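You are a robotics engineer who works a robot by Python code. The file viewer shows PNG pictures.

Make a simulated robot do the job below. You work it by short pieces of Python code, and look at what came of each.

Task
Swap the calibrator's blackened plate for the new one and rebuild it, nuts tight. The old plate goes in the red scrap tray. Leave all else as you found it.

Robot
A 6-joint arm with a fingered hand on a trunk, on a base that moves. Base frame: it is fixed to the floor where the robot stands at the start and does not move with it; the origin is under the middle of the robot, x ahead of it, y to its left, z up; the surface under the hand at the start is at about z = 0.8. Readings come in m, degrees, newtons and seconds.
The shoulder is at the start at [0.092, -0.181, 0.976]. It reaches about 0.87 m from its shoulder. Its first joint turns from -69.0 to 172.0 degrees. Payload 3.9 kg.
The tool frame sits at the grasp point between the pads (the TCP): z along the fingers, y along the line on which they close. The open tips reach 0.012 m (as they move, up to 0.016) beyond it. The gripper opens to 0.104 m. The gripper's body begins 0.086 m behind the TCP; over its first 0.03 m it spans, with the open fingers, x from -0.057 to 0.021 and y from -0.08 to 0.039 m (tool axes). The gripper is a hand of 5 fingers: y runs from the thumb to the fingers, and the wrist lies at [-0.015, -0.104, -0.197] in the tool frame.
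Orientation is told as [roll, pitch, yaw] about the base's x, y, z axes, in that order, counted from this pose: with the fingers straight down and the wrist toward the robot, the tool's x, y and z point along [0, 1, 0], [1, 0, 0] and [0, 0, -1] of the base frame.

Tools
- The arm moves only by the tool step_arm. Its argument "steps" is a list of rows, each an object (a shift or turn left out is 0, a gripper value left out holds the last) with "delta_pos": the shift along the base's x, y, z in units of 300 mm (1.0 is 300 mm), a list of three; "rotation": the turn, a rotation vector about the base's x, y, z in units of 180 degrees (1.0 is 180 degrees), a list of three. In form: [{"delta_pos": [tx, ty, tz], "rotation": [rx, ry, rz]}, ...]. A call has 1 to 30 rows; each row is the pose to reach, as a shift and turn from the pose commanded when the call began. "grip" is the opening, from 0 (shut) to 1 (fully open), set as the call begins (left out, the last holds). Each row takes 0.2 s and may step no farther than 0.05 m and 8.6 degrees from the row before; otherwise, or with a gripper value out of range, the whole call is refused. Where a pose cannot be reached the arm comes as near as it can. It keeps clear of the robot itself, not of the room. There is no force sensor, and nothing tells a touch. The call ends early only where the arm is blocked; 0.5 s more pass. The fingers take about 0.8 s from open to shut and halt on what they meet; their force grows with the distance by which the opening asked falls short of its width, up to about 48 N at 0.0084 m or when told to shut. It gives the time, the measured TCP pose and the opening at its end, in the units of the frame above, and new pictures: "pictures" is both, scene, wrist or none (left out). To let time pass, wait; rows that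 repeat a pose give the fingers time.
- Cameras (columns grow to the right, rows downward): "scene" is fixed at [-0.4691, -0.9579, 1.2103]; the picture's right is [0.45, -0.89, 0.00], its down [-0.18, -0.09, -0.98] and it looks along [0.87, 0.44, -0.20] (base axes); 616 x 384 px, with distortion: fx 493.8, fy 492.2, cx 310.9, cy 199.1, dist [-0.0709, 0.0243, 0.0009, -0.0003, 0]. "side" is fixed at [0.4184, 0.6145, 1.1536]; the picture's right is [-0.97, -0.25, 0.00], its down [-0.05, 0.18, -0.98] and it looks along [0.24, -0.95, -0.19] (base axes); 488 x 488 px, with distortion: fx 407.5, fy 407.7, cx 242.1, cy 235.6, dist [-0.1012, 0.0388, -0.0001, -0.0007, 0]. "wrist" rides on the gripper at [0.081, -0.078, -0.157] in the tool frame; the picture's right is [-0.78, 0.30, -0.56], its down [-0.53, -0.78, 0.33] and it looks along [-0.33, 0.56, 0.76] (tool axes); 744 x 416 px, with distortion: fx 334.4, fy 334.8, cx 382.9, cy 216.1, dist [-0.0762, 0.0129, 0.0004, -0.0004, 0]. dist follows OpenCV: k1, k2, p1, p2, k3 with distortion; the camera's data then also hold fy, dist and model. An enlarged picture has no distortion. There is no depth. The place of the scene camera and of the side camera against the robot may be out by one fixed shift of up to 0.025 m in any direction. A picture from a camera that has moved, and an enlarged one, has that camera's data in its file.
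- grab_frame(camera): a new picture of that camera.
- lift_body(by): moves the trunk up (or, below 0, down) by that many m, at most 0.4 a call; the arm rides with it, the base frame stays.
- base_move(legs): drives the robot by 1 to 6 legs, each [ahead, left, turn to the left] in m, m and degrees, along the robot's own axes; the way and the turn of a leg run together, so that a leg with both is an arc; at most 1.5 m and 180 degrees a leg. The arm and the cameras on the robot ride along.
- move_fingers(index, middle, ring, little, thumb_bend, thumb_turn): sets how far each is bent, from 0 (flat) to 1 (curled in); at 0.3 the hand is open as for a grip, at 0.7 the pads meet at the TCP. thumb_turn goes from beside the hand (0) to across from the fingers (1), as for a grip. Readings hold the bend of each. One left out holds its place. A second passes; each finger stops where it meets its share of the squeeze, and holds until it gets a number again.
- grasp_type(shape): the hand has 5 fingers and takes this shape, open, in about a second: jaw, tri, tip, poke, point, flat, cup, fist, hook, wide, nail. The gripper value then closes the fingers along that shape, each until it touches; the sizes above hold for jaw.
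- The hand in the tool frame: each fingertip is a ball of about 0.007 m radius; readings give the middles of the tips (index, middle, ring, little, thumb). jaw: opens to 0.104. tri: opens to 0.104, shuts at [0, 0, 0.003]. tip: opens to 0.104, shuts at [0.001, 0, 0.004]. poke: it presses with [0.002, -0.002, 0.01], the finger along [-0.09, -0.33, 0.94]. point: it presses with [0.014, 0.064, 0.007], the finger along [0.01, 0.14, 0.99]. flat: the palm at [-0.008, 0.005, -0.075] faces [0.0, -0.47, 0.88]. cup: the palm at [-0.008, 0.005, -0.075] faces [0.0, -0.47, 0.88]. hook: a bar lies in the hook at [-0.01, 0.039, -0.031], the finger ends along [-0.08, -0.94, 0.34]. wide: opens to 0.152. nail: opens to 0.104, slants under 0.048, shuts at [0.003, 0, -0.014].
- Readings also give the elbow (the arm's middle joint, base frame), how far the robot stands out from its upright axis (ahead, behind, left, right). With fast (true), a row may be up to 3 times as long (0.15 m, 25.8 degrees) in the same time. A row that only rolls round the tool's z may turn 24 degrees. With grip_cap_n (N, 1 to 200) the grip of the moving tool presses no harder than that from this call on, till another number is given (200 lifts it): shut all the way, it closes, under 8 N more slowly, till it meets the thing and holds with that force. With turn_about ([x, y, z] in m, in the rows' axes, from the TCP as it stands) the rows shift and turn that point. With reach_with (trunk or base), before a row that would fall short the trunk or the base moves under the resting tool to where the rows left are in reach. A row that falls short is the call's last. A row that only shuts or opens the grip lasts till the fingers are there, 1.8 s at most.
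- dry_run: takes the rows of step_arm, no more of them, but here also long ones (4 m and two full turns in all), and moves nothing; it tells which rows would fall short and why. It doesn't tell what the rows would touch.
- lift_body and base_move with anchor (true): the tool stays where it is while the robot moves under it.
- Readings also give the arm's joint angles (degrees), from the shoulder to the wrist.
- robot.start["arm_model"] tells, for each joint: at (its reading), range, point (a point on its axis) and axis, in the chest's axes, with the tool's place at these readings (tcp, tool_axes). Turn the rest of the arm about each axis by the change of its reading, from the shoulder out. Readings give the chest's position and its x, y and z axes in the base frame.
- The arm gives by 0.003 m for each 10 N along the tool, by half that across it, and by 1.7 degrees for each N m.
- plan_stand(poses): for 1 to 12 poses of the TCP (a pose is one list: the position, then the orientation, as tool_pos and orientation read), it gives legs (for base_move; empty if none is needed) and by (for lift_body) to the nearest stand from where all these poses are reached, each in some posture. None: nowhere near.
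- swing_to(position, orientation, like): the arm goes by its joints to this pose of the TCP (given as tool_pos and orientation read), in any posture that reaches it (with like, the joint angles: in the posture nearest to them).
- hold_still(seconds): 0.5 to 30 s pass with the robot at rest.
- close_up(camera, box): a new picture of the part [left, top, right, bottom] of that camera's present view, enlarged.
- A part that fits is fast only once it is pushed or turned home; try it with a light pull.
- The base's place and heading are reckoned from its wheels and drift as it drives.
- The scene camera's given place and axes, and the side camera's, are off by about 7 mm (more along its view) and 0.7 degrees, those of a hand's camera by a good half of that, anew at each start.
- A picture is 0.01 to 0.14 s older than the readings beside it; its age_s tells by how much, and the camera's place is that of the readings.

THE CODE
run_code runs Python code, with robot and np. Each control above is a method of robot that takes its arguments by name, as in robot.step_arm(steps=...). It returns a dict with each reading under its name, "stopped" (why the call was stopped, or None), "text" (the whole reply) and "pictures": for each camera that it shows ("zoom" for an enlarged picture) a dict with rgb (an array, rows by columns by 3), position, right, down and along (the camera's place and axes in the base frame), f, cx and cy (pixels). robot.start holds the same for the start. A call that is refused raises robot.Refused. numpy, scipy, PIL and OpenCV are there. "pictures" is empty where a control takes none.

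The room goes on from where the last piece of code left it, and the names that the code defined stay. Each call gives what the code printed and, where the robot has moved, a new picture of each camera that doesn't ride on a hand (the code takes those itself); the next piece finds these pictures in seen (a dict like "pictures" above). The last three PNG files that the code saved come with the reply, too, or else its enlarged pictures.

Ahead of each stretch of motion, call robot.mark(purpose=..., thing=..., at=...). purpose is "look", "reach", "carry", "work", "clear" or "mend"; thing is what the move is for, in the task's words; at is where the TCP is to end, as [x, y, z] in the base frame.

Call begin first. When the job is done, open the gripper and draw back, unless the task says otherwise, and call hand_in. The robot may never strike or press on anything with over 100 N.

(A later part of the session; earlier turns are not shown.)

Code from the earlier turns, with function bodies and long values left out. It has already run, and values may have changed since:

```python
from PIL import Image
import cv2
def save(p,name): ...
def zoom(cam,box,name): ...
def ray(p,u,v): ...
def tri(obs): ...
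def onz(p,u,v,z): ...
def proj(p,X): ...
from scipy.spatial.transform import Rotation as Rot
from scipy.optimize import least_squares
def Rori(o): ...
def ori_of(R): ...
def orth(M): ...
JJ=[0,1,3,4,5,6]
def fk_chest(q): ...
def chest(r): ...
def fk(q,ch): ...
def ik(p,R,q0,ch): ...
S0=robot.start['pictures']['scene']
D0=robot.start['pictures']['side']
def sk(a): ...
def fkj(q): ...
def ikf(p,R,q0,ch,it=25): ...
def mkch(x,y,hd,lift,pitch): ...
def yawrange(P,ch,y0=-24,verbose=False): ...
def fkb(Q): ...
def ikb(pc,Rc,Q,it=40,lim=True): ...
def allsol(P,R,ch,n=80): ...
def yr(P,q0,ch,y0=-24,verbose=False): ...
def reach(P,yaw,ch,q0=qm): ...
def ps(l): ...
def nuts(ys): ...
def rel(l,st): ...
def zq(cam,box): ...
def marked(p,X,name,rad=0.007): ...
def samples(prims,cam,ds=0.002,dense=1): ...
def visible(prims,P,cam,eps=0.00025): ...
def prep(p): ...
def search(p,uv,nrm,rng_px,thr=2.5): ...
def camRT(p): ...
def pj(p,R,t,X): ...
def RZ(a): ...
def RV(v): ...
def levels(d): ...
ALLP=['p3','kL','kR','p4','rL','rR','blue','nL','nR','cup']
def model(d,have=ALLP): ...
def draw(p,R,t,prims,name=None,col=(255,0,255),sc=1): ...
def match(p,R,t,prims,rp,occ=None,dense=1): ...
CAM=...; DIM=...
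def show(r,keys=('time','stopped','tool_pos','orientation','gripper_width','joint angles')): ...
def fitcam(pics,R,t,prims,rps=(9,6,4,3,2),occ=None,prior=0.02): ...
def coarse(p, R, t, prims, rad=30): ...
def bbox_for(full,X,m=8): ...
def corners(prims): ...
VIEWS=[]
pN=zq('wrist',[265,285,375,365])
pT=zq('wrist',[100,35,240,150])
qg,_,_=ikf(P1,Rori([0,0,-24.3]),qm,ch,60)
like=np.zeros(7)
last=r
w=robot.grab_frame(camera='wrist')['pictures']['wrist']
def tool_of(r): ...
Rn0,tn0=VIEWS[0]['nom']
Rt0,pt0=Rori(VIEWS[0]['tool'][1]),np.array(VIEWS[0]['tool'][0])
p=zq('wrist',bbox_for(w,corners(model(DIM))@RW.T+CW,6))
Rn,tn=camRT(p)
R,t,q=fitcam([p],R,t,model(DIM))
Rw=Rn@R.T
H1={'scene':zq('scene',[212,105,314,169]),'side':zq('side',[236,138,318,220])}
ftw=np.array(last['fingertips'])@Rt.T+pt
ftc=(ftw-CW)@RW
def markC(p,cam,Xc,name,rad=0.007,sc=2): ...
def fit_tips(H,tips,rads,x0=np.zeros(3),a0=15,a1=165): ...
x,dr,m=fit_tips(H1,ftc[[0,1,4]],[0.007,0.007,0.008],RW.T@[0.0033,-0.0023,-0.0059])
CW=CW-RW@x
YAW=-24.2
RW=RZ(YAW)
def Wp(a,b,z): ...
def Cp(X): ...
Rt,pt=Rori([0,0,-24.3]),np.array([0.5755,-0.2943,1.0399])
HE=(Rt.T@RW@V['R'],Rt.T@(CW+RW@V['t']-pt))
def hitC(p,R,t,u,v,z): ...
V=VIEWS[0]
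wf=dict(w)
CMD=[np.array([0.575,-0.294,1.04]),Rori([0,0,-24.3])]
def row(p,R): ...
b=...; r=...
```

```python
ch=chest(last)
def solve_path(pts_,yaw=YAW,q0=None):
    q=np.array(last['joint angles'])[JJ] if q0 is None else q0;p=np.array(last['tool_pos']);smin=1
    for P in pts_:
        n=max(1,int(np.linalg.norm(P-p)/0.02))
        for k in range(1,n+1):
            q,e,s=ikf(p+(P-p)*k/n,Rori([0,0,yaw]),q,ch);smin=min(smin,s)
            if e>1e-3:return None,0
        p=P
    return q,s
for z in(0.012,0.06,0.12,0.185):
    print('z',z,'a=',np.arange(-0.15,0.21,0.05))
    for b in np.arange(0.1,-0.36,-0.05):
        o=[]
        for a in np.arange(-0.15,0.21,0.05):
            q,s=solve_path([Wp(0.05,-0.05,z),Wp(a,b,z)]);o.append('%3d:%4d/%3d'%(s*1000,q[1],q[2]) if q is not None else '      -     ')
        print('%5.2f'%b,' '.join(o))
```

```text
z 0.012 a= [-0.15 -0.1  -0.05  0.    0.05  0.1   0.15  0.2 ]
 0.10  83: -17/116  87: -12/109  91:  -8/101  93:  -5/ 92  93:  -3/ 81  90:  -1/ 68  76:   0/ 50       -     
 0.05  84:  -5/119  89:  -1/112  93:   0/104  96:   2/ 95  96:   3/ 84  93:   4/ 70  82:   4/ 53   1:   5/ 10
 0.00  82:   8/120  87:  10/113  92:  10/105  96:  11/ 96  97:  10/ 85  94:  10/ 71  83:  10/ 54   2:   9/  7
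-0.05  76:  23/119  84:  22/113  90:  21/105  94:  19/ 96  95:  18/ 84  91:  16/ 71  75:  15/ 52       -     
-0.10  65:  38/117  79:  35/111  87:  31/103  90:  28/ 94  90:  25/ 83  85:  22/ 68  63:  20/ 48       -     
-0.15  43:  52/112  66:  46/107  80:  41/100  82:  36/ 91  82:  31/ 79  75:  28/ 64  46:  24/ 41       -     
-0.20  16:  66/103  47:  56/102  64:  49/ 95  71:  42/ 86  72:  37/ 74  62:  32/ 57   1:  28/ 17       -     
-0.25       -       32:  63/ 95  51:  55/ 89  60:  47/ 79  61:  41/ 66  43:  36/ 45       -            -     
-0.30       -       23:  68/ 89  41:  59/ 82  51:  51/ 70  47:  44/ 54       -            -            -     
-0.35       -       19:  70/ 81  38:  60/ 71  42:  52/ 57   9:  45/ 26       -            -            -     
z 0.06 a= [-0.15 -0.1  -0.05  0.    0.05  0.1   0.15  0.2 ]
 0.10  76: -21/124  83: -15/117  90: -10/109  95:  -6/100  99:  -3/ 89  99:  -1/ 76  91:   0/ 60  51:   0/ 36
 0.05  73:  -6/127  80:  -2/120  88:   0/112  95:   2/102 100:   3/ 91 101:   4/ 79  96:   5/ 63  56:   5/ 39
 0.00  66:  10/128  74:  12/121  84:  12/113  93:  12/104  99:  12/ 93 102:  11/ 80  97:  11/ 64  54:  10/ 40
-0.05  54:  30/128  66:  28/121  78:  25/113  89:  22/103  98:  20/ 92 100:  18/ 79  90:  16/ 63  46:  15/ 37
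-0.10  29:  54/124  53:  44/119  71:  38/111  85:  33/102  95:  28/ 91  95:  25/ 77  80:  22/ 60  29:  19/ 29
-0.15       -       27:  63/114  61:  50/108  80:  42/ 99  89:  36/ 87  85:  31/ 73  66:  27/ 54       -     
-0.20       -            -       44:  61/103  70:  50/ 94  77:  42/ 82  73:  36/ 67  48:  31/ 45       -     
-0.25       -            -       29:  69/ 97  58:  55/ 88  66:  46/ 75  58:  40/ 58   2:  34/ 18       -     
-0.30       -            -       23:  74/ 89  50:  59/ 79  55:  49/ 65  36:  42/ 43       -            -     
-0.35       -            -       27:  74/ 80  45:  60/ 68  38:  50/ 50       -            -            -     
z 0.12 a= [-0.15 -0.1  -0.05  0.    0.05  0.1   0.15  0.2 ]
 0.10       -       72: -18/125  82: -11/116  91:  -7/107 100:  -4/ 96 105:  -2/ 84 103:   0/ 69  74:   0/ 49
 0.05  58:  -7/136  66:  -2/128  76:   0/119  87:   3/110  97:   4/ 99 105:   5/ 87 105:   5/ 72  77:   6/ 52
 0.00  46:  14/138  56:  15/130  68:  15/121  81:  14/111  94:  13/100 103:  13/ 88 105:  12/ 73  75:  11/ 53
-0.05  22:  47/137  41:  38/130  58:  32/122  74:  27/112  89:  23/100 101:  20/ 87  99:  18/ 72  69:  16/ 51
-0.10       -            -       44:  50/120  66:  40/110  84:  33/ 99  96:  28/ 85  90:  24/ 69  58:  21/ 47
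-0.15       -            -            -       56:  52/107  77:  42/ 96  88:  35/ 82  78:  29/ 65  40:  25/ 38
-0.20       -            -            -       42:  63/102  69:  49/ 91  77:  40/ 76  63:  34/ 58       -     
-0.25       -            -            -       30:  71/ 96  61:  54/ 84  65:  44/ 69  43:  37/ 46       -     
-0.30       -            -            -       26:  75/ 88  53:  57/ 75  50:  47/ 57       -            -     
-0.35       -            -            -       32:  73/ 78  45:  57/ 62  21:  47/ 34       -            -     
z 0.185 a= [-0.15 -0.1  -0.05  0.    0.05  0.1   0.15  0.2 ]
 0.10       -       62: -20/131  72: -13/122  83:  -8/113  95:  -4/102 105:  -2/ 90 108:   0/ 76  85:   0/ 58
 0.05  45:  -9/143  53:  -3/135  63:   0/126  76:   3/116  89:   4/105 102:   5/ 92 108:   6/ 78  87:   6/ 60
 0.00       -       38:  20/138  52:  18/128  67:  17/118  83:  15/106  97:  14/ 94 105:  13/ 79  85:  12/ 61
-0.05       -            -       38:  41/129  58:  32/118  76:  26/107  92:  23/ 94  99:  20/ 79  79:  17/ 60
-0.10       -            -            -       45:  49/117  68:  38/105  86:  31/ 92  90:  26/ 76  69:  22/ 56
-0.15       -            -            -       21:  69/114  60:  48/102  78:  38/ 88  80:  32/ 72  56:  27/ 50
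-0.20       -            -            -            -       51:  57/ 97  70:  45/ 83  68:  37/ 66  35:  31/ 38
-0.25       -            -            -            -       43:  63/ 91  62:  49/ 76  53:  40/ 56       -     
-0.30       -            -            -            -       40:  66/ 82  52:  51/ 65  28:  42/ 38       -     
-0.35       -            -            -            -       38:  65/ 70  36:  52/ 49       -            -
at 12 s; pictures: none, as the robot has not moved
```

```python
RY=Rori([0,0,YAW])
for a,b in [(0.0,0.15),(0.04,0.15),(0.08,0.15),(0.12,0.15),(0.0,0.2),(0.05,0.2),(0.05,0.25),(0.16,0.12),(0.1,-0.25),(0.14,-0.17),(0.01,-0.158),(0.06,-0.19),(0.1,-0.19)]:
    r=robot.dry_run(steps=[row(Wp(0.03,0,0.2),RY),row(Wp(max(a,0.03),b,0.185),RY),row(Wp(a,b,0.08),RY),row(Wp(a,b,0.012),RY)]);print(a,b,r['text'].split('\n')[0][:160])
    q,s=solve_path([Wp(0.05,-0.05,0.05),Wp(a,b,0.012)])
    if q is not None: print('     ',q.round(0),round(s,3),[Cp(ch[1]@x+ch[0]).round(2).tolist() for x in fkj(q)[3][2:]])
```

```text
0.0 0.15 would fall short: row 2, 3, 4 (row 2: the arm would meet the robot's body; short by 0.026 m and 0.0 degrees; no clear posture reaches the last pose from here; i
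      [  9. -13.  89. -22. -61.  14.] 0.09 [[-0.41, 0.12, 0.19], [-0.32, 0.15, 0.17], [-0.1, 0.14, 0.21], [-0.07, 0.13, 0.17]]
0.04 0.15 would fall short: row 2, 3, 4 (row 2: the arm would meet the robot's body; short by 0.019 m and 0.0 degrees; the last pose is in reach with the trunk moved by 0
      [ 16. -11.  80. -20. -60.  16.] 0.09 [[-0.37, 0.11, 0.2], [-0.28, 0.14, 0.18], [-0.06, 0.14, 0.21], [-0.03, 0.13, 0.17]]
0.08 0.15 every row is in reach
      [ 23.  -8.  70. -18. -57.  18.] 0.088 [[-0.33, 0.11, 0.21], [-0.24, 0.14, 0.19], [-0.02, 0.14, 0.21], [0.01, 0.13, 0.17]]
0.12 0.15 every row is in reach
      [ 31.  -6.  57. -17. -53.  20.] 0.081 [[-0.29, 0.11, 0.24], [-0.2, 0.14, 0.2], [0.02, 0.14, 0.21], [0.05, 0.13, 0.17]]
0.0 0.2 would fall short: row 2, 3, 4 (row 2: the arm would meet the robot's body; short by 0.075 m and 0.0 degrees; no clear posture reaches the last pose from here; i
      [ 11. -20.  84. -29. -59.  17.] 0.085 [[-0.41, 0.16, 0.2], [-0.32, 0.19, 0.18], [-0.1, 0.19, 0.21], [-0.07, 0.18, 0.17]]
0.05 0.2 would fall short: row 2, 3, 4 (row 2: the arm would meet the robot's body; short by 0.066 m and 0.0 degrees; no clear posture reaches the last pose from here; i
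      [ 20. -16.  72. -27. -57.  20.] 0.084 [[-0.36, 0.15, 0.21], [-0.27, 0.18, 0.19], [-0.05, 0.19, 0.21], [-0.02, 0.18, 0.17]]
0.05 0.25 would fall short: row 2, 3, 4 (row 2: the arm would meet the robot's body; short by 0.118 m and 0.0 degrees; another posture of the arm reaches the last pose; w
      [ 23. -20.  65. -34. -55.  26.] 0.078 [[-0.36, 0.17, 0.23], [-0.27, 0.22, 0.2], [-0.05, 0.24, 0.21], [-0.02, 0.23, 0.17]]
0.16 0.12 every row is in reach
      [ 39.  -2.  44. -13. -47.  19.] 0.066 [[-0.25, 0.09, 0.27], [-0.16, 0.11, 0.22], [0.06, 0.11, 0.21], [0.09, 0.1, 0.17]]
0.1 -0.25 every row is in reach
      [ 30.  36.  46.  42. -46. -17.] 0.044 [[-0.28, -0.13, 0.29], [-0.19, -0.16, 0.25], [-0.0, -0.26, 0.21], [0.03, -0.26, 0.17]]
0.14 -0.17 every row is in reach
      [ 36.  27.  44.  28. -46. -10.] 0.048 [[-0.25, -0.08, 0.28], [-0.16, -0.1, 0.24], [0.04, -0.18, 0.21], [0.07, -0.18, 0.17]]
0.01 -0.158 every row is in reach
      [ -1.  36.  88.  28. -51.  15.] 0.081 [[-0.41, -0.16, 0.24], [-0.31, -0.15, 0.21], [-0.09, -0.17, 0.21], [-0.06, -0.17, 0.17]]
0.06 -0.19 every row is in reach
      [ 12.  35.  73.  33. -50.   3.] 0.074 [[-0.35, -0.14, 0.25], [-0.25, -0.15, 0.22], [-0.04, -0.2, 0.21], [-0.01, -0.21, 0.17]]
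0.1 -0.19 every row is in reach
      [ 23.  32.  59.  32. -49.  -5.] 0.066 [[-0.3, -0.11, 0.26], [-0.21, -0.13, 0.23], [-0.0, -0.2, 0.21], [0.03, -0.2, 0.17]]
at 12 s; pictures: scene, side
```

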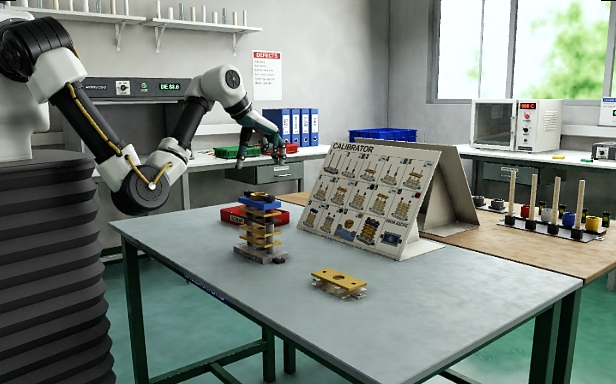

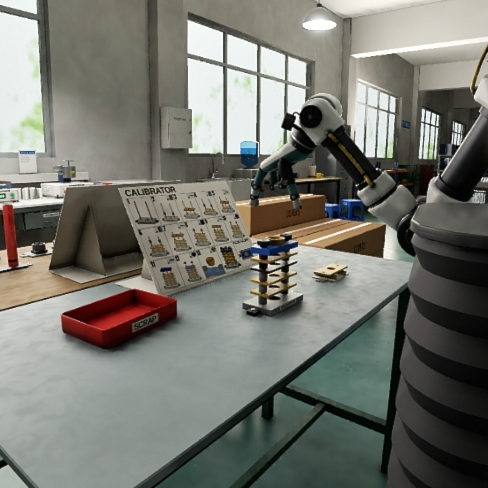

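```python
from scipy.spatial.transform import Slerp
def mkrows(wps,maxrot=8.0):
    # wps: (world pos, R or yaw, step in m)
    p,R=CMD;out=[]
    for P,Y,st in wps:
        R2=Rori([0,0,Y]) if np.isscalar(Y) else Y;P=np.array(P,float)
        rv=Rot.from_matrix(R2@R.T).as_rotvec()
        n=max(1,int(np.ceil(max(np.linalg.norm(P-p)/st,np.degrees(np.linalg.norm(rv))/maxrot)-1e-6)))
        for k in range(1,n+1):out.append((p+(P-p)*k/n,RV(rv*k/n)@R))
        p,R=P,R2
    return out
def run(poses,grip=None,cap=None,quiet=False):
    global last,CMD
    assert len(poses)<=30,len(poses)
    kw={}
    if grip is not None:kw['grip']=float(grip)
    if cap is not None:kw['grip_cap_n']=cap
    r=robot.step_arm(steps=[row(p,R) for p,R in poses],**kw);last=r
    CMD=[poses[-1][0].copy(),poses[-1][1].copy()]
    Rt,pt=tool_of(r)
    if not quiet or r['stopped']:print('t %.1f'%r['time'],'stopped',r['stopped'],'| C',(Cp(pt)*1e3).round(1),'err mm',((pt-CMD[0])@RW*1e3).round(1),'deg',np.degrees(RW.T@Rot.from_matrix(Rt@CMD[1].T).as_rotvec()).round(2),'width',r['gripper_width'])
    if r['stopped']:print(r['text']);raise RuntimeError('stopped')
    return r
def go(wps,grip=None,cap=None,maxrot=8.0,quiet=False): return run(mkrows(wps,maxrot),grip,cap,quiet)
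def grip(g,cap=None,n=1): return run([(CMD[0],CMD[1])]*n,grip=g,cap=cap)
def dry(wps):
    ps_=mkrows(wps);return robot.dry_run(steps=[row(p,R) for p,R in ps_][:30])['text'].split('\n')[0][:200]
def G(wd): return min(1,wd/0.102)
def tips(): return (np.array(last['fingertips'])*1e3).round(1).tolist()
print(dry([(Wp(0,0,0.19),YAW,.05),(Wp(-0.06,0.02,0.185),YAW,.05),(Wp(-0.105,0.02,0.14),YAW,.05),(Wp(-0.105,0.02,0.02),YAW,.05)]))
for a,b in[(0.14,0.11),(0.14,0.155)]:print(dry([(Wp(0,0.046,0.2),YAW,.05),(Wp(a,b,0.17),YAW,.05),(Wp(a,b,0.015),YAW,.05)]))
robot.mark(purpose='reach',thing='brass cup',at=Wp(0,0.0007,0.1648).tolist())
r=go([(Wp(0,0.0007,0.18),YAW,0.022),(Wp(0,0.0007,0.1648),YAW,0.008)],grip=G(0.058))
print(tips())
def cam_guess():
    Rt,pt=CMD[1],CMD[0];return RW.T@Rt@HE[0],RW.T@(pt+Rt@HE[1]-CW)
def wbox(Xc,m=6):
    R,t=cam_guess();f=dict(w);f.update(position=t,right=R[:,0],down=R[:,1],along=R[:,2]);return bbox_for(f,Xc,m)
def fbox(c,Xc):
    R,t=CAM[c];f=dict(S0 if c=='scene' else D0);f.update(position=t,right=R[:,0],down=R[:,1],along=R[:,2]);u,v=proj(f,Xc)[0]
    return [int(u-51),int(v-32),int(u+51),int(v+32)] if c=='scene' else [int(u-41),int(v-41),int(u+41),int(v+41)]
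def fixed(Xc,save_=True):
    o={c:zq(c,fbox(c,np.array(Xc))) for c in('scene','side')}
    if save_:save(o['scene'],'z2.png');save(o['side'],'z3.png')
    return o
def locate(have,store=True,name='z1.png',prims=None):
    prims=prims or model(DIM,have);R,t=cam_guess();p=zq('wrist',wbox(corners(prims)))
    R,t,q=fitcam([p],R,t,prims,rps=(6,4,3,2))
    Rt=RW@R@HE[0].T;pt=CW+RW@t-Rt@HE[1]
    print('seen tool in C',(Cp(pt)*1e3).round(1),'vs cmd',((pt-CMD[0])@RW*1e3).round(1),np.degrees(RW.T@Rot.from_matrix(Rt@CMD[1].T).as_rotvec()).round(2),q)
    if name:draw(p,R,t,prims,name,sc=2)
    V=dict(R=R,t=t,nom=camRT(p),tool=(last['tool_pos'],last['orientation']),cmd=[CMD[0].copy(),CMD[1].copy()],pics=[p],have=list(have),q=q)
    if store:VIEWS.append(V)
    return V
V=locate(ALLP);H=fixed([0,0,0.16])
```

```text
every row is in reach
every row is in reach
every row is in reach
t 13.9 stopped None | C [ -1.1   0.1 164.7] err mm [-1.1 -0.6 -0.1] deg [ 0.1 -0.  -0.2] width 0.0575
[[8.8, 36.0, 4.6], [-7.7, 36.1, 3.4], [-25.0, -6.9, -54.9], [-36.0, -8.7, -60.8], [0.3, -37.1, 3.4]]
seen tool in C [  0.2   1.1 164.1] vs cmd [ 0.2  0.4 -0.7] [ 0.02  0.08 -0.03] (675, 0.33, 0.77)
at 14 s; pictures: scene, side, z1.png, z2.png, z3.png
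```

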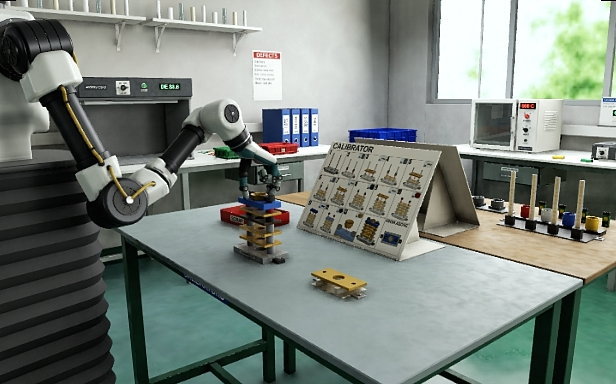

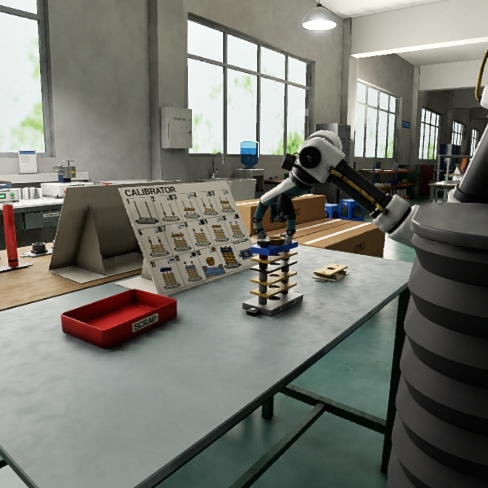

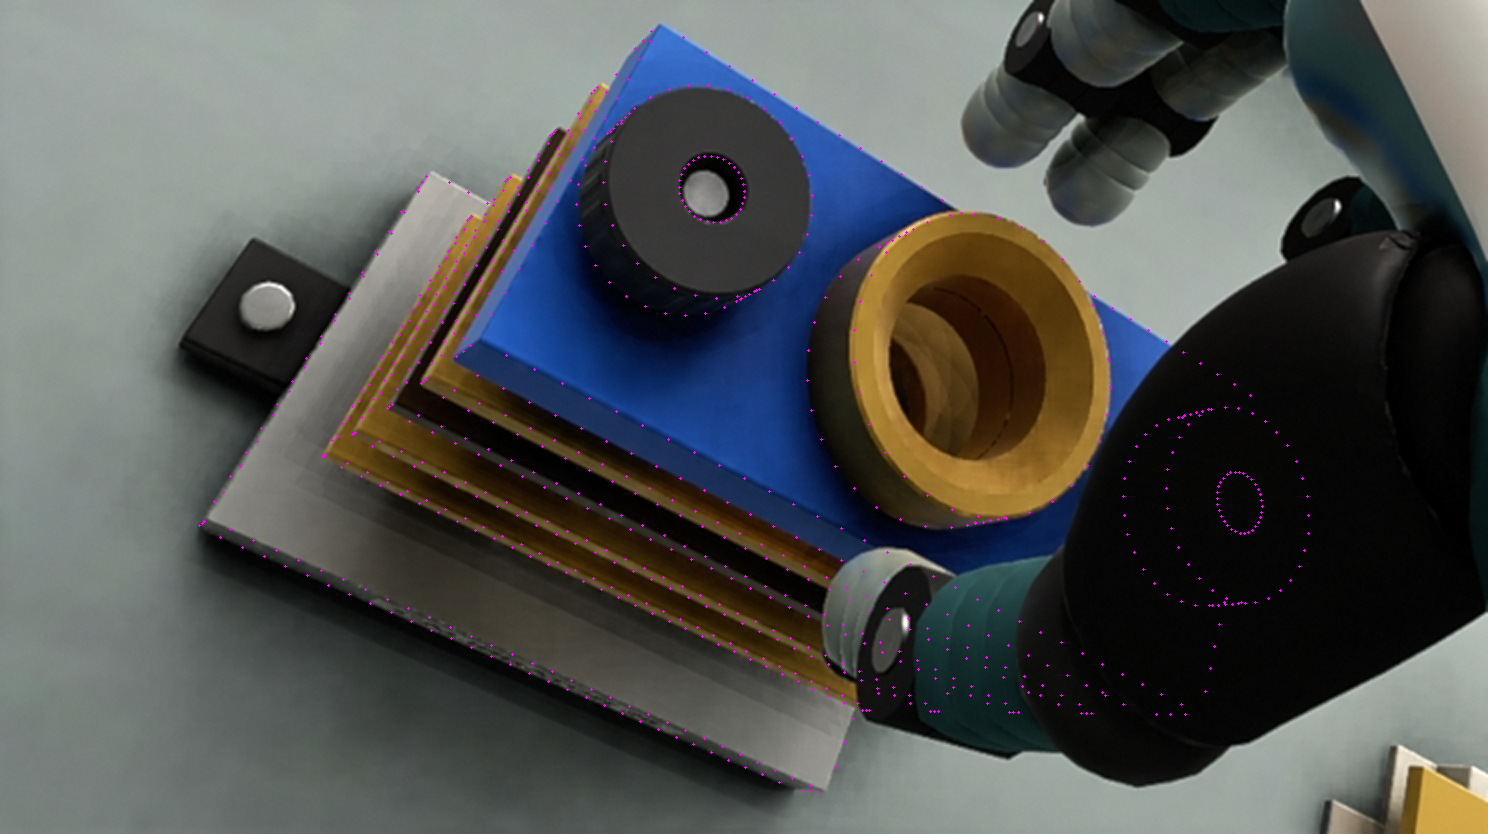

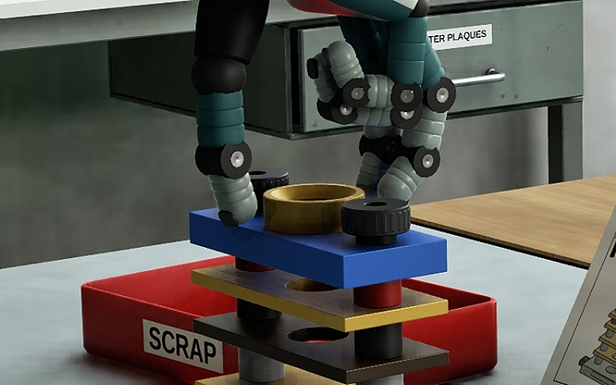

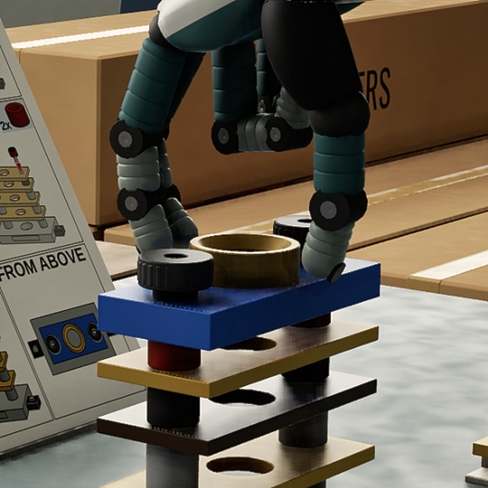

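```python
go([(Wp(-0.0003,-0.0005,0.1603),YAW,0.005)])
grip(0,cap=25);print(tips())
CUP_G=[CMD[0].copy(),CMD[1].copy()]
Vc0=locate(ALLP,name=None)
robot.mark(purpose='carry',thing='brass cup',at=Wp(-0.105,0.02,0.026).tolist())
go([(Wp(-0.0003,-0.0005,0.1683),YAW,0.004),(Wp(-0.0003,-0.0005,0.1853),YAW,0.009)]);print(tips())
HAVE=[k for k in ALLP if k!='cup']
V=locate(HAVE);H=fixed([0,0,0.16])
```

```text
t 14.6 stopped None | C [ -0.4  -0.7 160.5] err mm [-0.1 -0.2  0.2] deg [ 0.1  0.1 -0.2] width 0.0581
t 15.9 stopped None | C [ -0.2  -0.7 160.5] err mm [ 0.1 -0.2  0.2] deg [ 0.1  0.1 -0.2] width 0.0341
[[8.8, 22.9, 3.9], [-8.7, 23.1, 4.2], [-25.5, -8.0, -57.6], [-36.3, -7.8, -63.2], [0.6, -25.2, 2.6]]
seen tool in C [ -0.1  -1.  160.8] vs cmd [ 0.2 -0.5  0.5] [ 0.02  0.06 -0.04] (710, 0.27, 0.8)
t 17.2 stopped None | C [ -0.4  -1.3 185.4] err mm [-0.1 -0.8  0.1] deg [ 0.2 -0.  -0.2] width 0.0291
[[10.3, 22.5, 4.3], [-9.1, 21.9, 4.2], [-25.0, -6.1, -65.3], [-35.6, -5.8, -70.2], [1.3, -25.1, 3.4]]
seen tool in C [ -0.1  -0.3 185.6] vs cmd [0.2 0.2 0.3] [ 0.06 -0.01 -0.05] (705, 0.31, 0.81)
at 17 s; pictures: scene, side, z1.png, z2.png, z3.png
```

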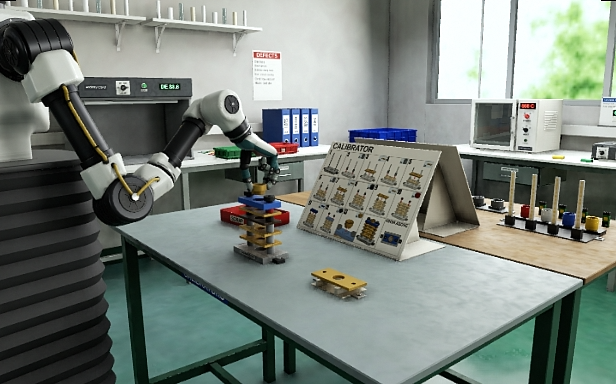

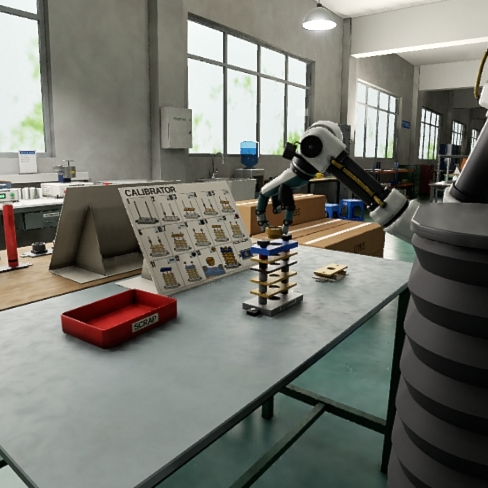

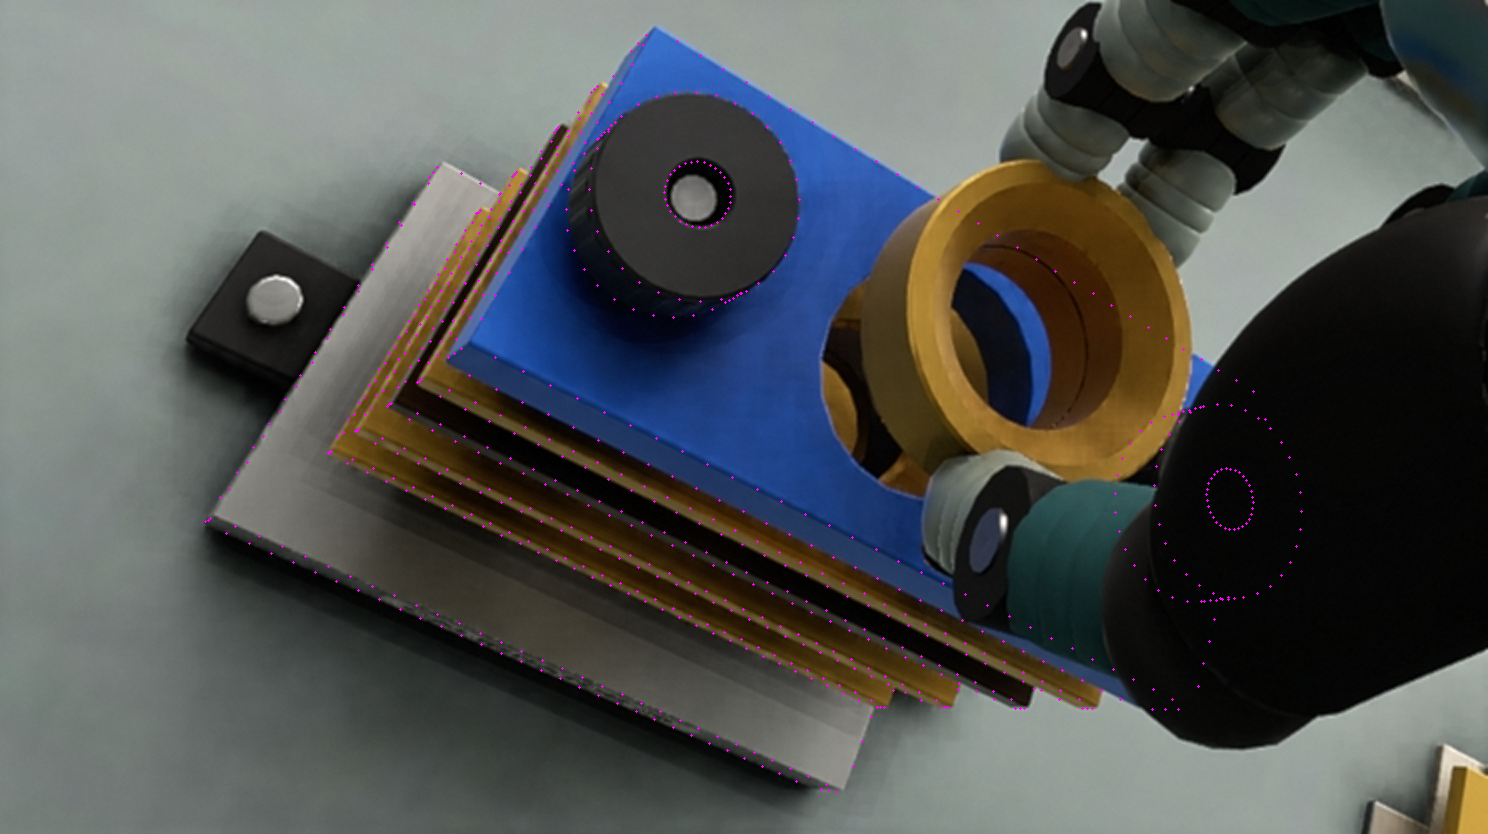

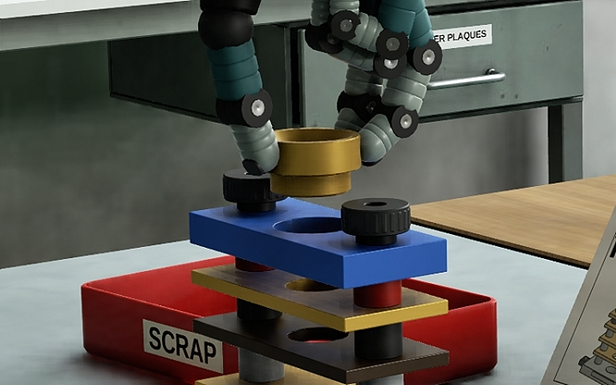

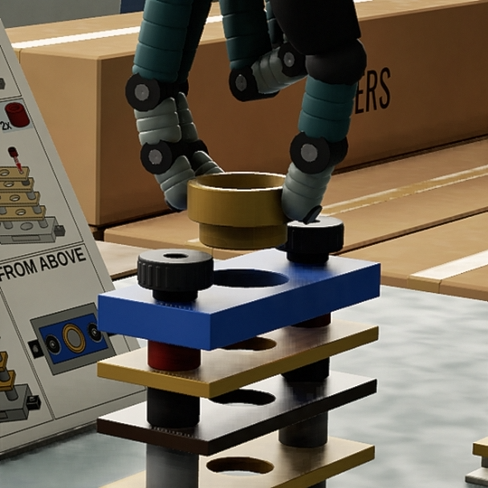

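```python
def views3(V,H): return [(V['pics'][0],V['R'],V['t'])]+[(H[c],*CAM[c]) for c in H]
def fitobj(views,prims,pos,Ro=None,static=None,rps=(7,5,3,2),dof=(1,1,0,1,1,1),dense=2,prior=0.02,extra=None):
    Ro=np.eye(3) if Ro is None else Ro;pos=np.array(pos,float);dof=np.array(dof,float)
    for rp in rps:
        Ms=[]
        for p,R,t in views:
            Rl,tl=Ro.T@R,Ro.T@(t-pos);i,q,n=match(p,Rl,tl,prims,rp,extra,dense=dense);P=samples(prims,tl,dense=dense)[0][i]
            if static is not None:
                v=visible(static,P@Ro.T+pos,t,eps=0.0008);P,q,n=P[v],q[v],n[v]
            Ms.append((p,R,t,P,q,n))
        def res(x):
            y=x*dof*1e-3;Q=RV(y[:3]*30)@Ro
            return np.concatenate([((pj(p,R,t,P@Q.T+pos+y[3:])-q)*n).sum(1) for p,R,t,P,q,n in Ms]+[x*prior])
        s=least_squares(res,np.zeros(6),loss='cauchy',f_scale=rp/5,max_nfev=20);y=s.x*dof*1e-3
        Ro=RV(y[:3]*30)@Ro;pos=pos+y[3:]
    print('  obj at',(pos*1e3).round(2),'rot',np.degrees(Rot.from_matrix(Ro).as_rotvec()).round(2),'n',len(s.fun),'med %.2f in %.2f'%(np.median(np.abs(s.fun)),(np.abs(s.fun)<0.8).mean()))
    return pos,Ro
def drawobj(views,prims,pos,Ro,name='z1.png',half=None,size=520):
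    ims=[]
    for p,R,t in views:
        Rl,tl=Ro.T@R,Ro.T@(t-pos);P,T,_=samples(prims,tl);v=visible(prims,P,tl);uv=pj(p,Rl,tl,P[v])
        c=(uv.min(0)+uv.max(0))/2;h=(uv.max(0)-uv.min(0)).max()*(half or 0.85);k=size/(2*h)
        M=np.array([[k,0,size/2-k*c[0]],[0,k,size/2-k*c[1]]]);im=cv2.warpAffine(p['rgb'],M,(size,size),flags=cv2.INTER_CUBIC)
        im=(255*(im/255.)**0.75).astype(np.uint8)
        for u,vv in uv@M[:,:2].T+M[:,2]:cv2.circle(im,(int(round(u)),int(round(vv))),1,(255,0,255),-1)
        ims.append(im)
    Image.fromarray(np.hstack(ims)).save(name)
CUP=[('c',0,0,0.021,0,0.014),('c',0,0,0.0168,-0.010,0),('h',0,0,0.018,0.014)]
vs=views3(V,H);pos,Ro=fitobj(vs,CUP,[0,0,0.173]);drawobj(vs,CUP,pos,Ro)
```

```text
obj at [ -0.2    1.69 172.77] rot [-0.84  0.61 -0.  ] n 616 med 0.52 in 0.62
at 17 s; pictures: z1.png
```

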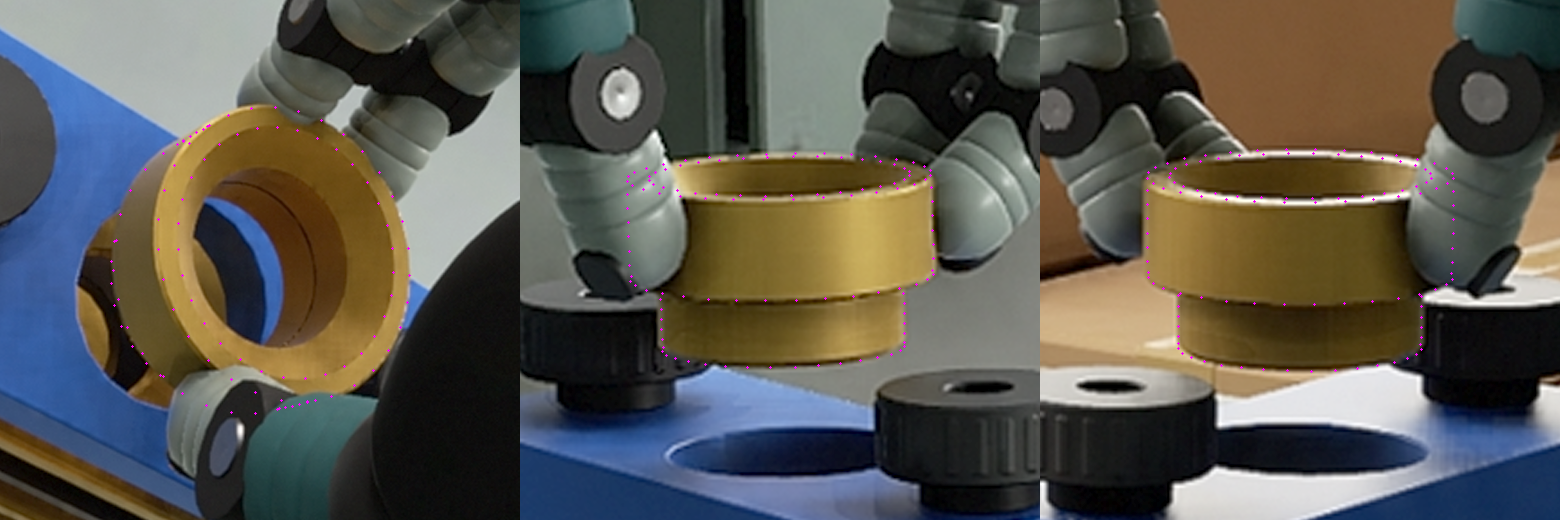

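```python
SPOT={'cup':(-0.105,0.02)}
a,b=SPOT['cup']
wp=[(Wp(-0.085,0.018,0.184),YAW,0.025),(Wp(-0.103,0.02,0.16),YAW,0.03),(Wp(a,b,0.04),YAW,0.032),(Wp(a,b,0.027),YAW,0.008),(Wp(a,b,0.0226),YAW,0.003)]
print(dry(wp))
go(wp);print(tips())
H=fixed([a,b,0.02],False)
vs=[(H[c],*CAM[c]) for c in H];pos,Ro=fitobj(vs,CUP,[a,b+0.002,0.010]);drawobj(vs,CUP,pos,Ro)
```

```text
every row is in reach
t 20.9 stopped None | C [-105.8   20.2   24. ] err mm [-0.8  0.2  1.4] deg [ 0.1 -0.  -0.2] width 0.029
[[10.3, 22.5, 4.3], [-10.3, 21.9, 4.3], [-24.9, -4.9, -64.8], [-37.1, -4.5, -71.3], [0.0, -24.3, 3.2]]
  obj at [-105.69   22.83   10.36] rot [-0.06  0.99 -0.  ] n 435 med 0.39 in 0.74
at 21 s; pictures: scene, side, z1.png
```

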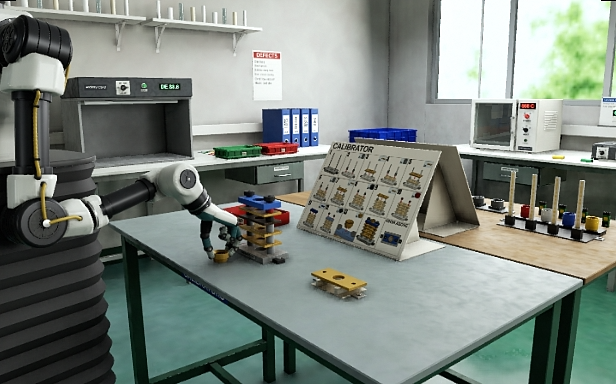

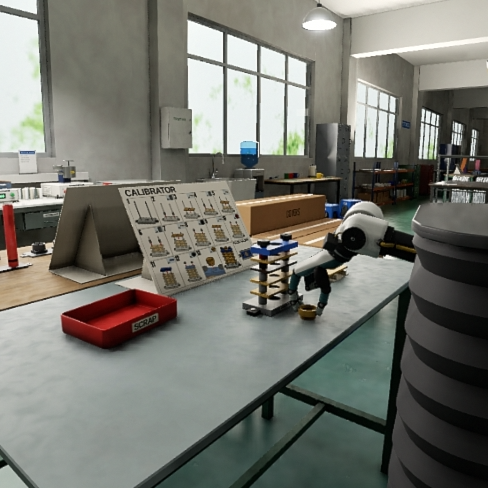

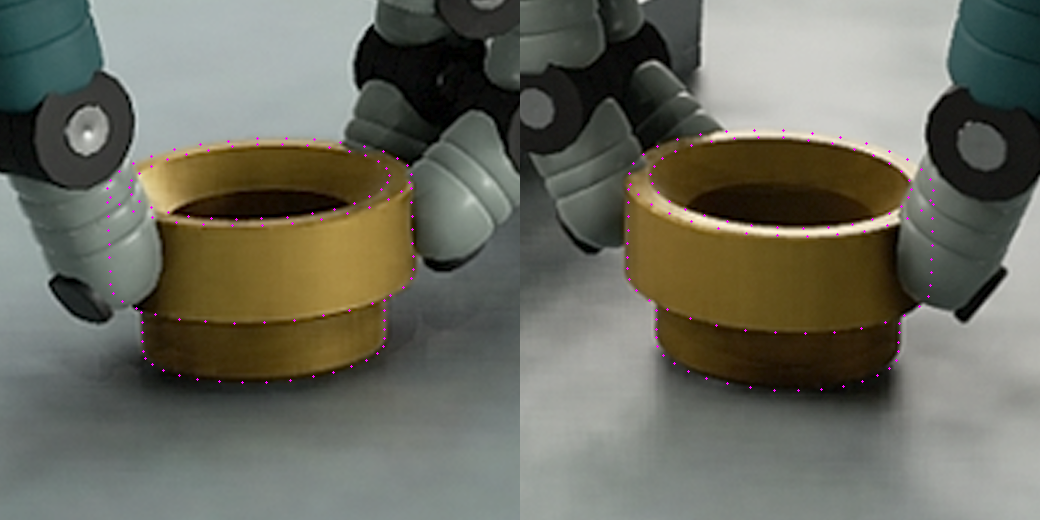

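```python
POS={'cup':pos.copy()}
YA,YB=YAW-85,YAW+95
a,b=SPOT['cup']
robot.mark(purpose='clear',thing='brass cup',at=Wp(a,b,0.05).tolist())
go([(Wp(a,b,0.0226),YAW,0.01),(Wp(a,b,0.028),YAW,0.006),(Wp(a,b,0.05),YAW,0.022)],grip=G(0.054))
wp=[(Wp(-0.095,0.03,0.17),YAW-35,0.03),(Wp(-0.06,0.04,0.19),YAW-55,0.025),(Wp(0,0.046,0.182),YA,0.02),(Wp(0,0.046,0.1628),YA,0.007)]
print(dry(wp))
robot.mark(purpose='reach',thing='left nut',at=Wp(0,0.046,0.1628).tolist())
go(wp,grip=G(0.042));print(tips())
V=locate(HAVE);H=fixed([0,0.046,0.16])
```

```text
t 22.8 stopped None | C [-106.    20.    49.3] err mm [-1.   0.  -0.7] deg [ 0.1 -0.  -0.2] width 0.0565
would fall short: row 2, 3, 4, 5, 6, 7, 8, 9, 10, 11, 12, 13, 14, 15 (row 2: the arm would meet the robot's body; short by 0.018 m and 5.0 degrees; another posture of the arm reaches the last pose; wi
t 23.6 stopped None | C [-103.    23.    81.1] err mm [-103.   -23.   -81.7] deg [ 0.07 -0.08 76.3 ] width 0.0406
[[9.4, 25.5, 2.7], [-8.6, 25.7, 2.7], [-24.8, -6.9, -56.5], [-36.1, -7.3, -61.7], [-0.1, -24.7, 1.8]]
seen tool in C [  0.   46.9 163.8] vs cmd [0.  0.9 1. ] [-0.03 -0.38  0.09] (185, 0.77, 0.51)
at 24 s; pictures: scene, side, z1.png, z2.png, z3.png
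```

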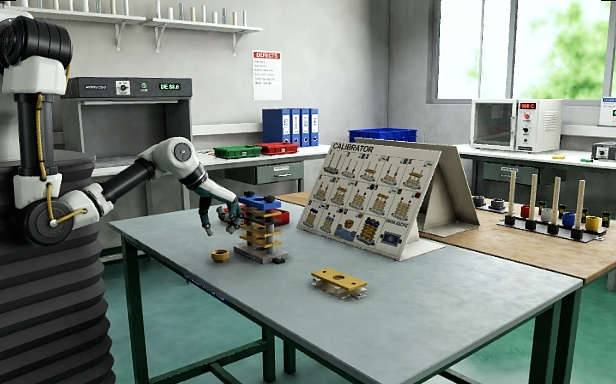

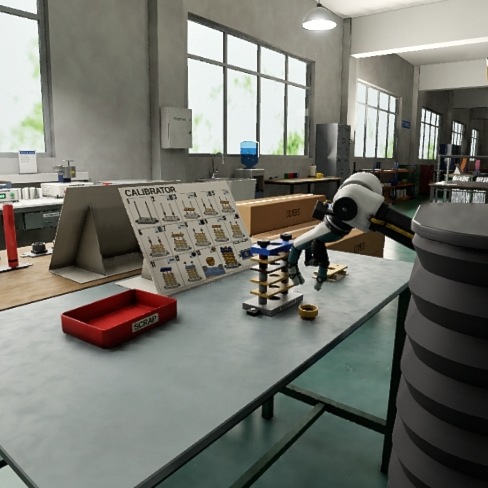

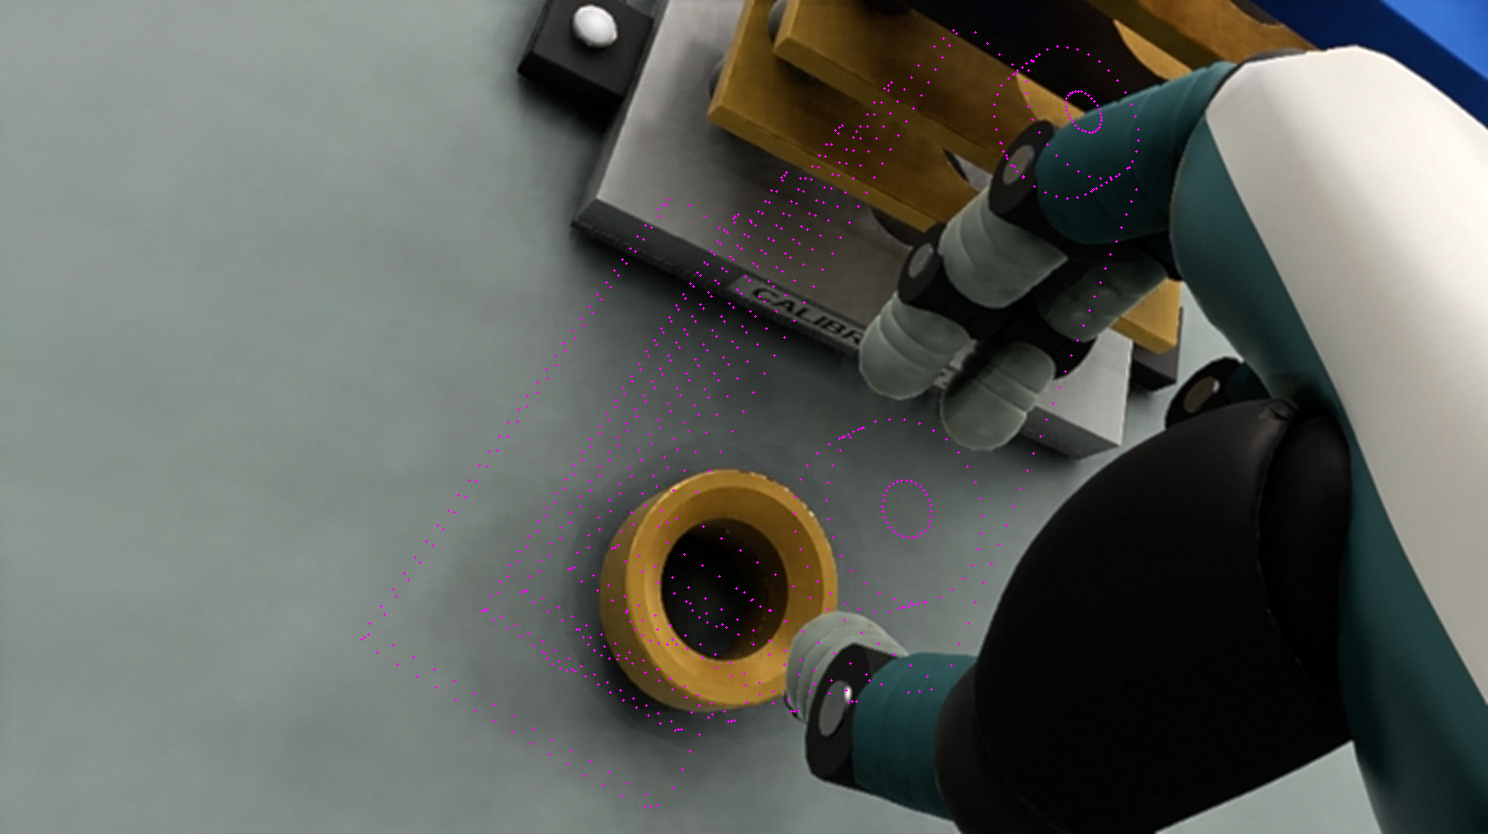

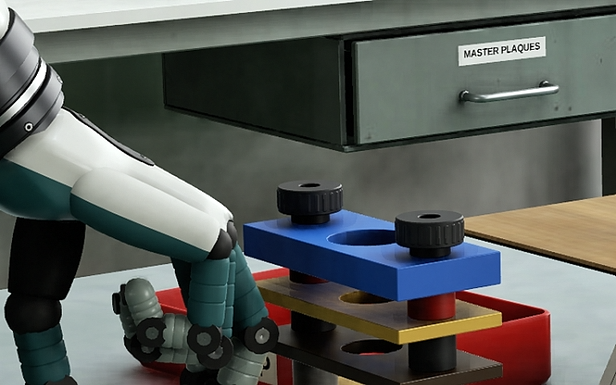

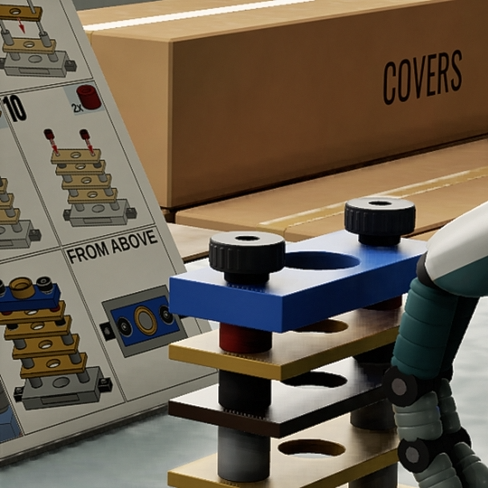

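```python
print(last['text'][:400]);VIEWS.pop()
CMD=[Wp(-0.1025,0.0225,0.080),Rori([0,0,YAW-8.75])]
def run(poses,grip=None,cap=None,quiet=False,**kw):
    global last,CMD
    assert len(poses)<=30,len(poses)
    rows=[row(p,R) for p,R in poses]
    tx=robot.dry_run(steps=rows)['text'].split('\n')[0]
    if 'every row is in reach' not in tx: raise RuntimeError('not run: '+tx)
    if grip is not None:kw['grip']=float(grip)
    if cap is not None:kw['grip_cap_n']=cap
    r=robot.step_arm(steps=rows,**kw);last=r
    CMD=[poses[-1][0].copy(),poses[-1][1].copy()]
    Rt,pt=tool_of(r);e=(pt-CMD[0])@RW*1e3;ea=np.degrees(RW.T@Rot.from_matrix(Rt@CMD[1].T).as_rotvec())
    if not quiet or r['stopped']:print('t %.1f'%r['time'],'| C',(Cp(pt)*1e3).round(1),'yaw %.1f'%(r['orientation'][2]-YAW),'err mm',e.round(1),'deg',ea.round(2),'width',r['gripper_width'])
    if r['stopped'] or np.linalg.norm(e)>8:print(r['text']);raise RuntimeError('stopped or off')
    return r
for y1,y2 in((-8.75,-20),(-5,-10),(0,0)):
    wp=[(Wp(-0.092,0.018,0.172),YAW+y1,0.03),(Wp(-0.05,0.022,0.188),YAW+y2,0.025),(Wp(0,0.046,0.182),YA,0.02),(Wp(0,0.046,0.1628),YA,0.007)]
    print(dry(wp))
```

```text
time: 23.6
tool_pos: [0.488, -0.2286, 0.88]
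orientation: [0.1, 0.0, -32.9]
gripper_width: 0.0406
shape: tri
bend: [0.56, 0.56, 0.96, 0.97, 0.55, 1.0]
fingertips: [[0.0094, 0.0255, 0.0027], [-0.0086, 0.0257, 0.0027], [-0.0248, -0.0069, -0.0565], [-0.0361, -0.0073, -0.0617], [-0.0001, -0.0247, 0.0018]]
joint angles: [-9.8, 0.9, 0.0, 123.8, -12.1, -78.8, 20.2]
elbow: [0.1256, -0.0703, 0.9744]
out of 
every row is in reach
every row is in reach
every row is in reach
at 24 s; pictures: scene, side
```

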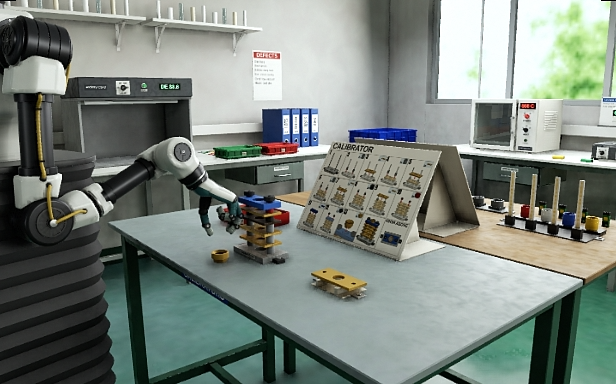

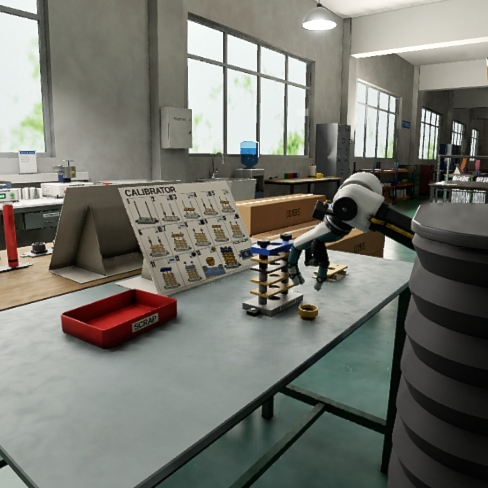

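```python
wp=[(Wp(-0.092,0.018,0.174),YAW-8.75,0.03),(Wp(-0.05,0.022,0.19),YAW-20,0.025),(Wp(0,0.046,0.184),YA,0.02),(Wp(0,0.046,0.1628),YA,0.007)]
robot.mark(purpose='reach',thing='left nut',at=Wp(0,0.046,0.1628).tolist())
go(wp);print(tips())
V=locate(HAVE);H=fixed([0,0.046,0.16])
```

```text
t 28.5 | C [ -1.4  45.  162.7] yaw -85.0 err mm [-1.4 -1.  -0.1] deg [ 0.01 -0.1   0.  ] width 0.0424
[[9.2, 27.5, 3.6], [-9.4, 28.4, 4.0], [-24.7, -7.1, -54.8], [-36.1, -7.3, -61.7], [0.0, -30.8, 3.1]]
seen tool in C [  0.7  46.  162.9] vs cmd [0.7 0.  0.1] [0.04 0.23 0.17] (786, 0.53, 0.75)
at 29 s; pictures: scene, side, z1.png, z2.png, z3.png
```

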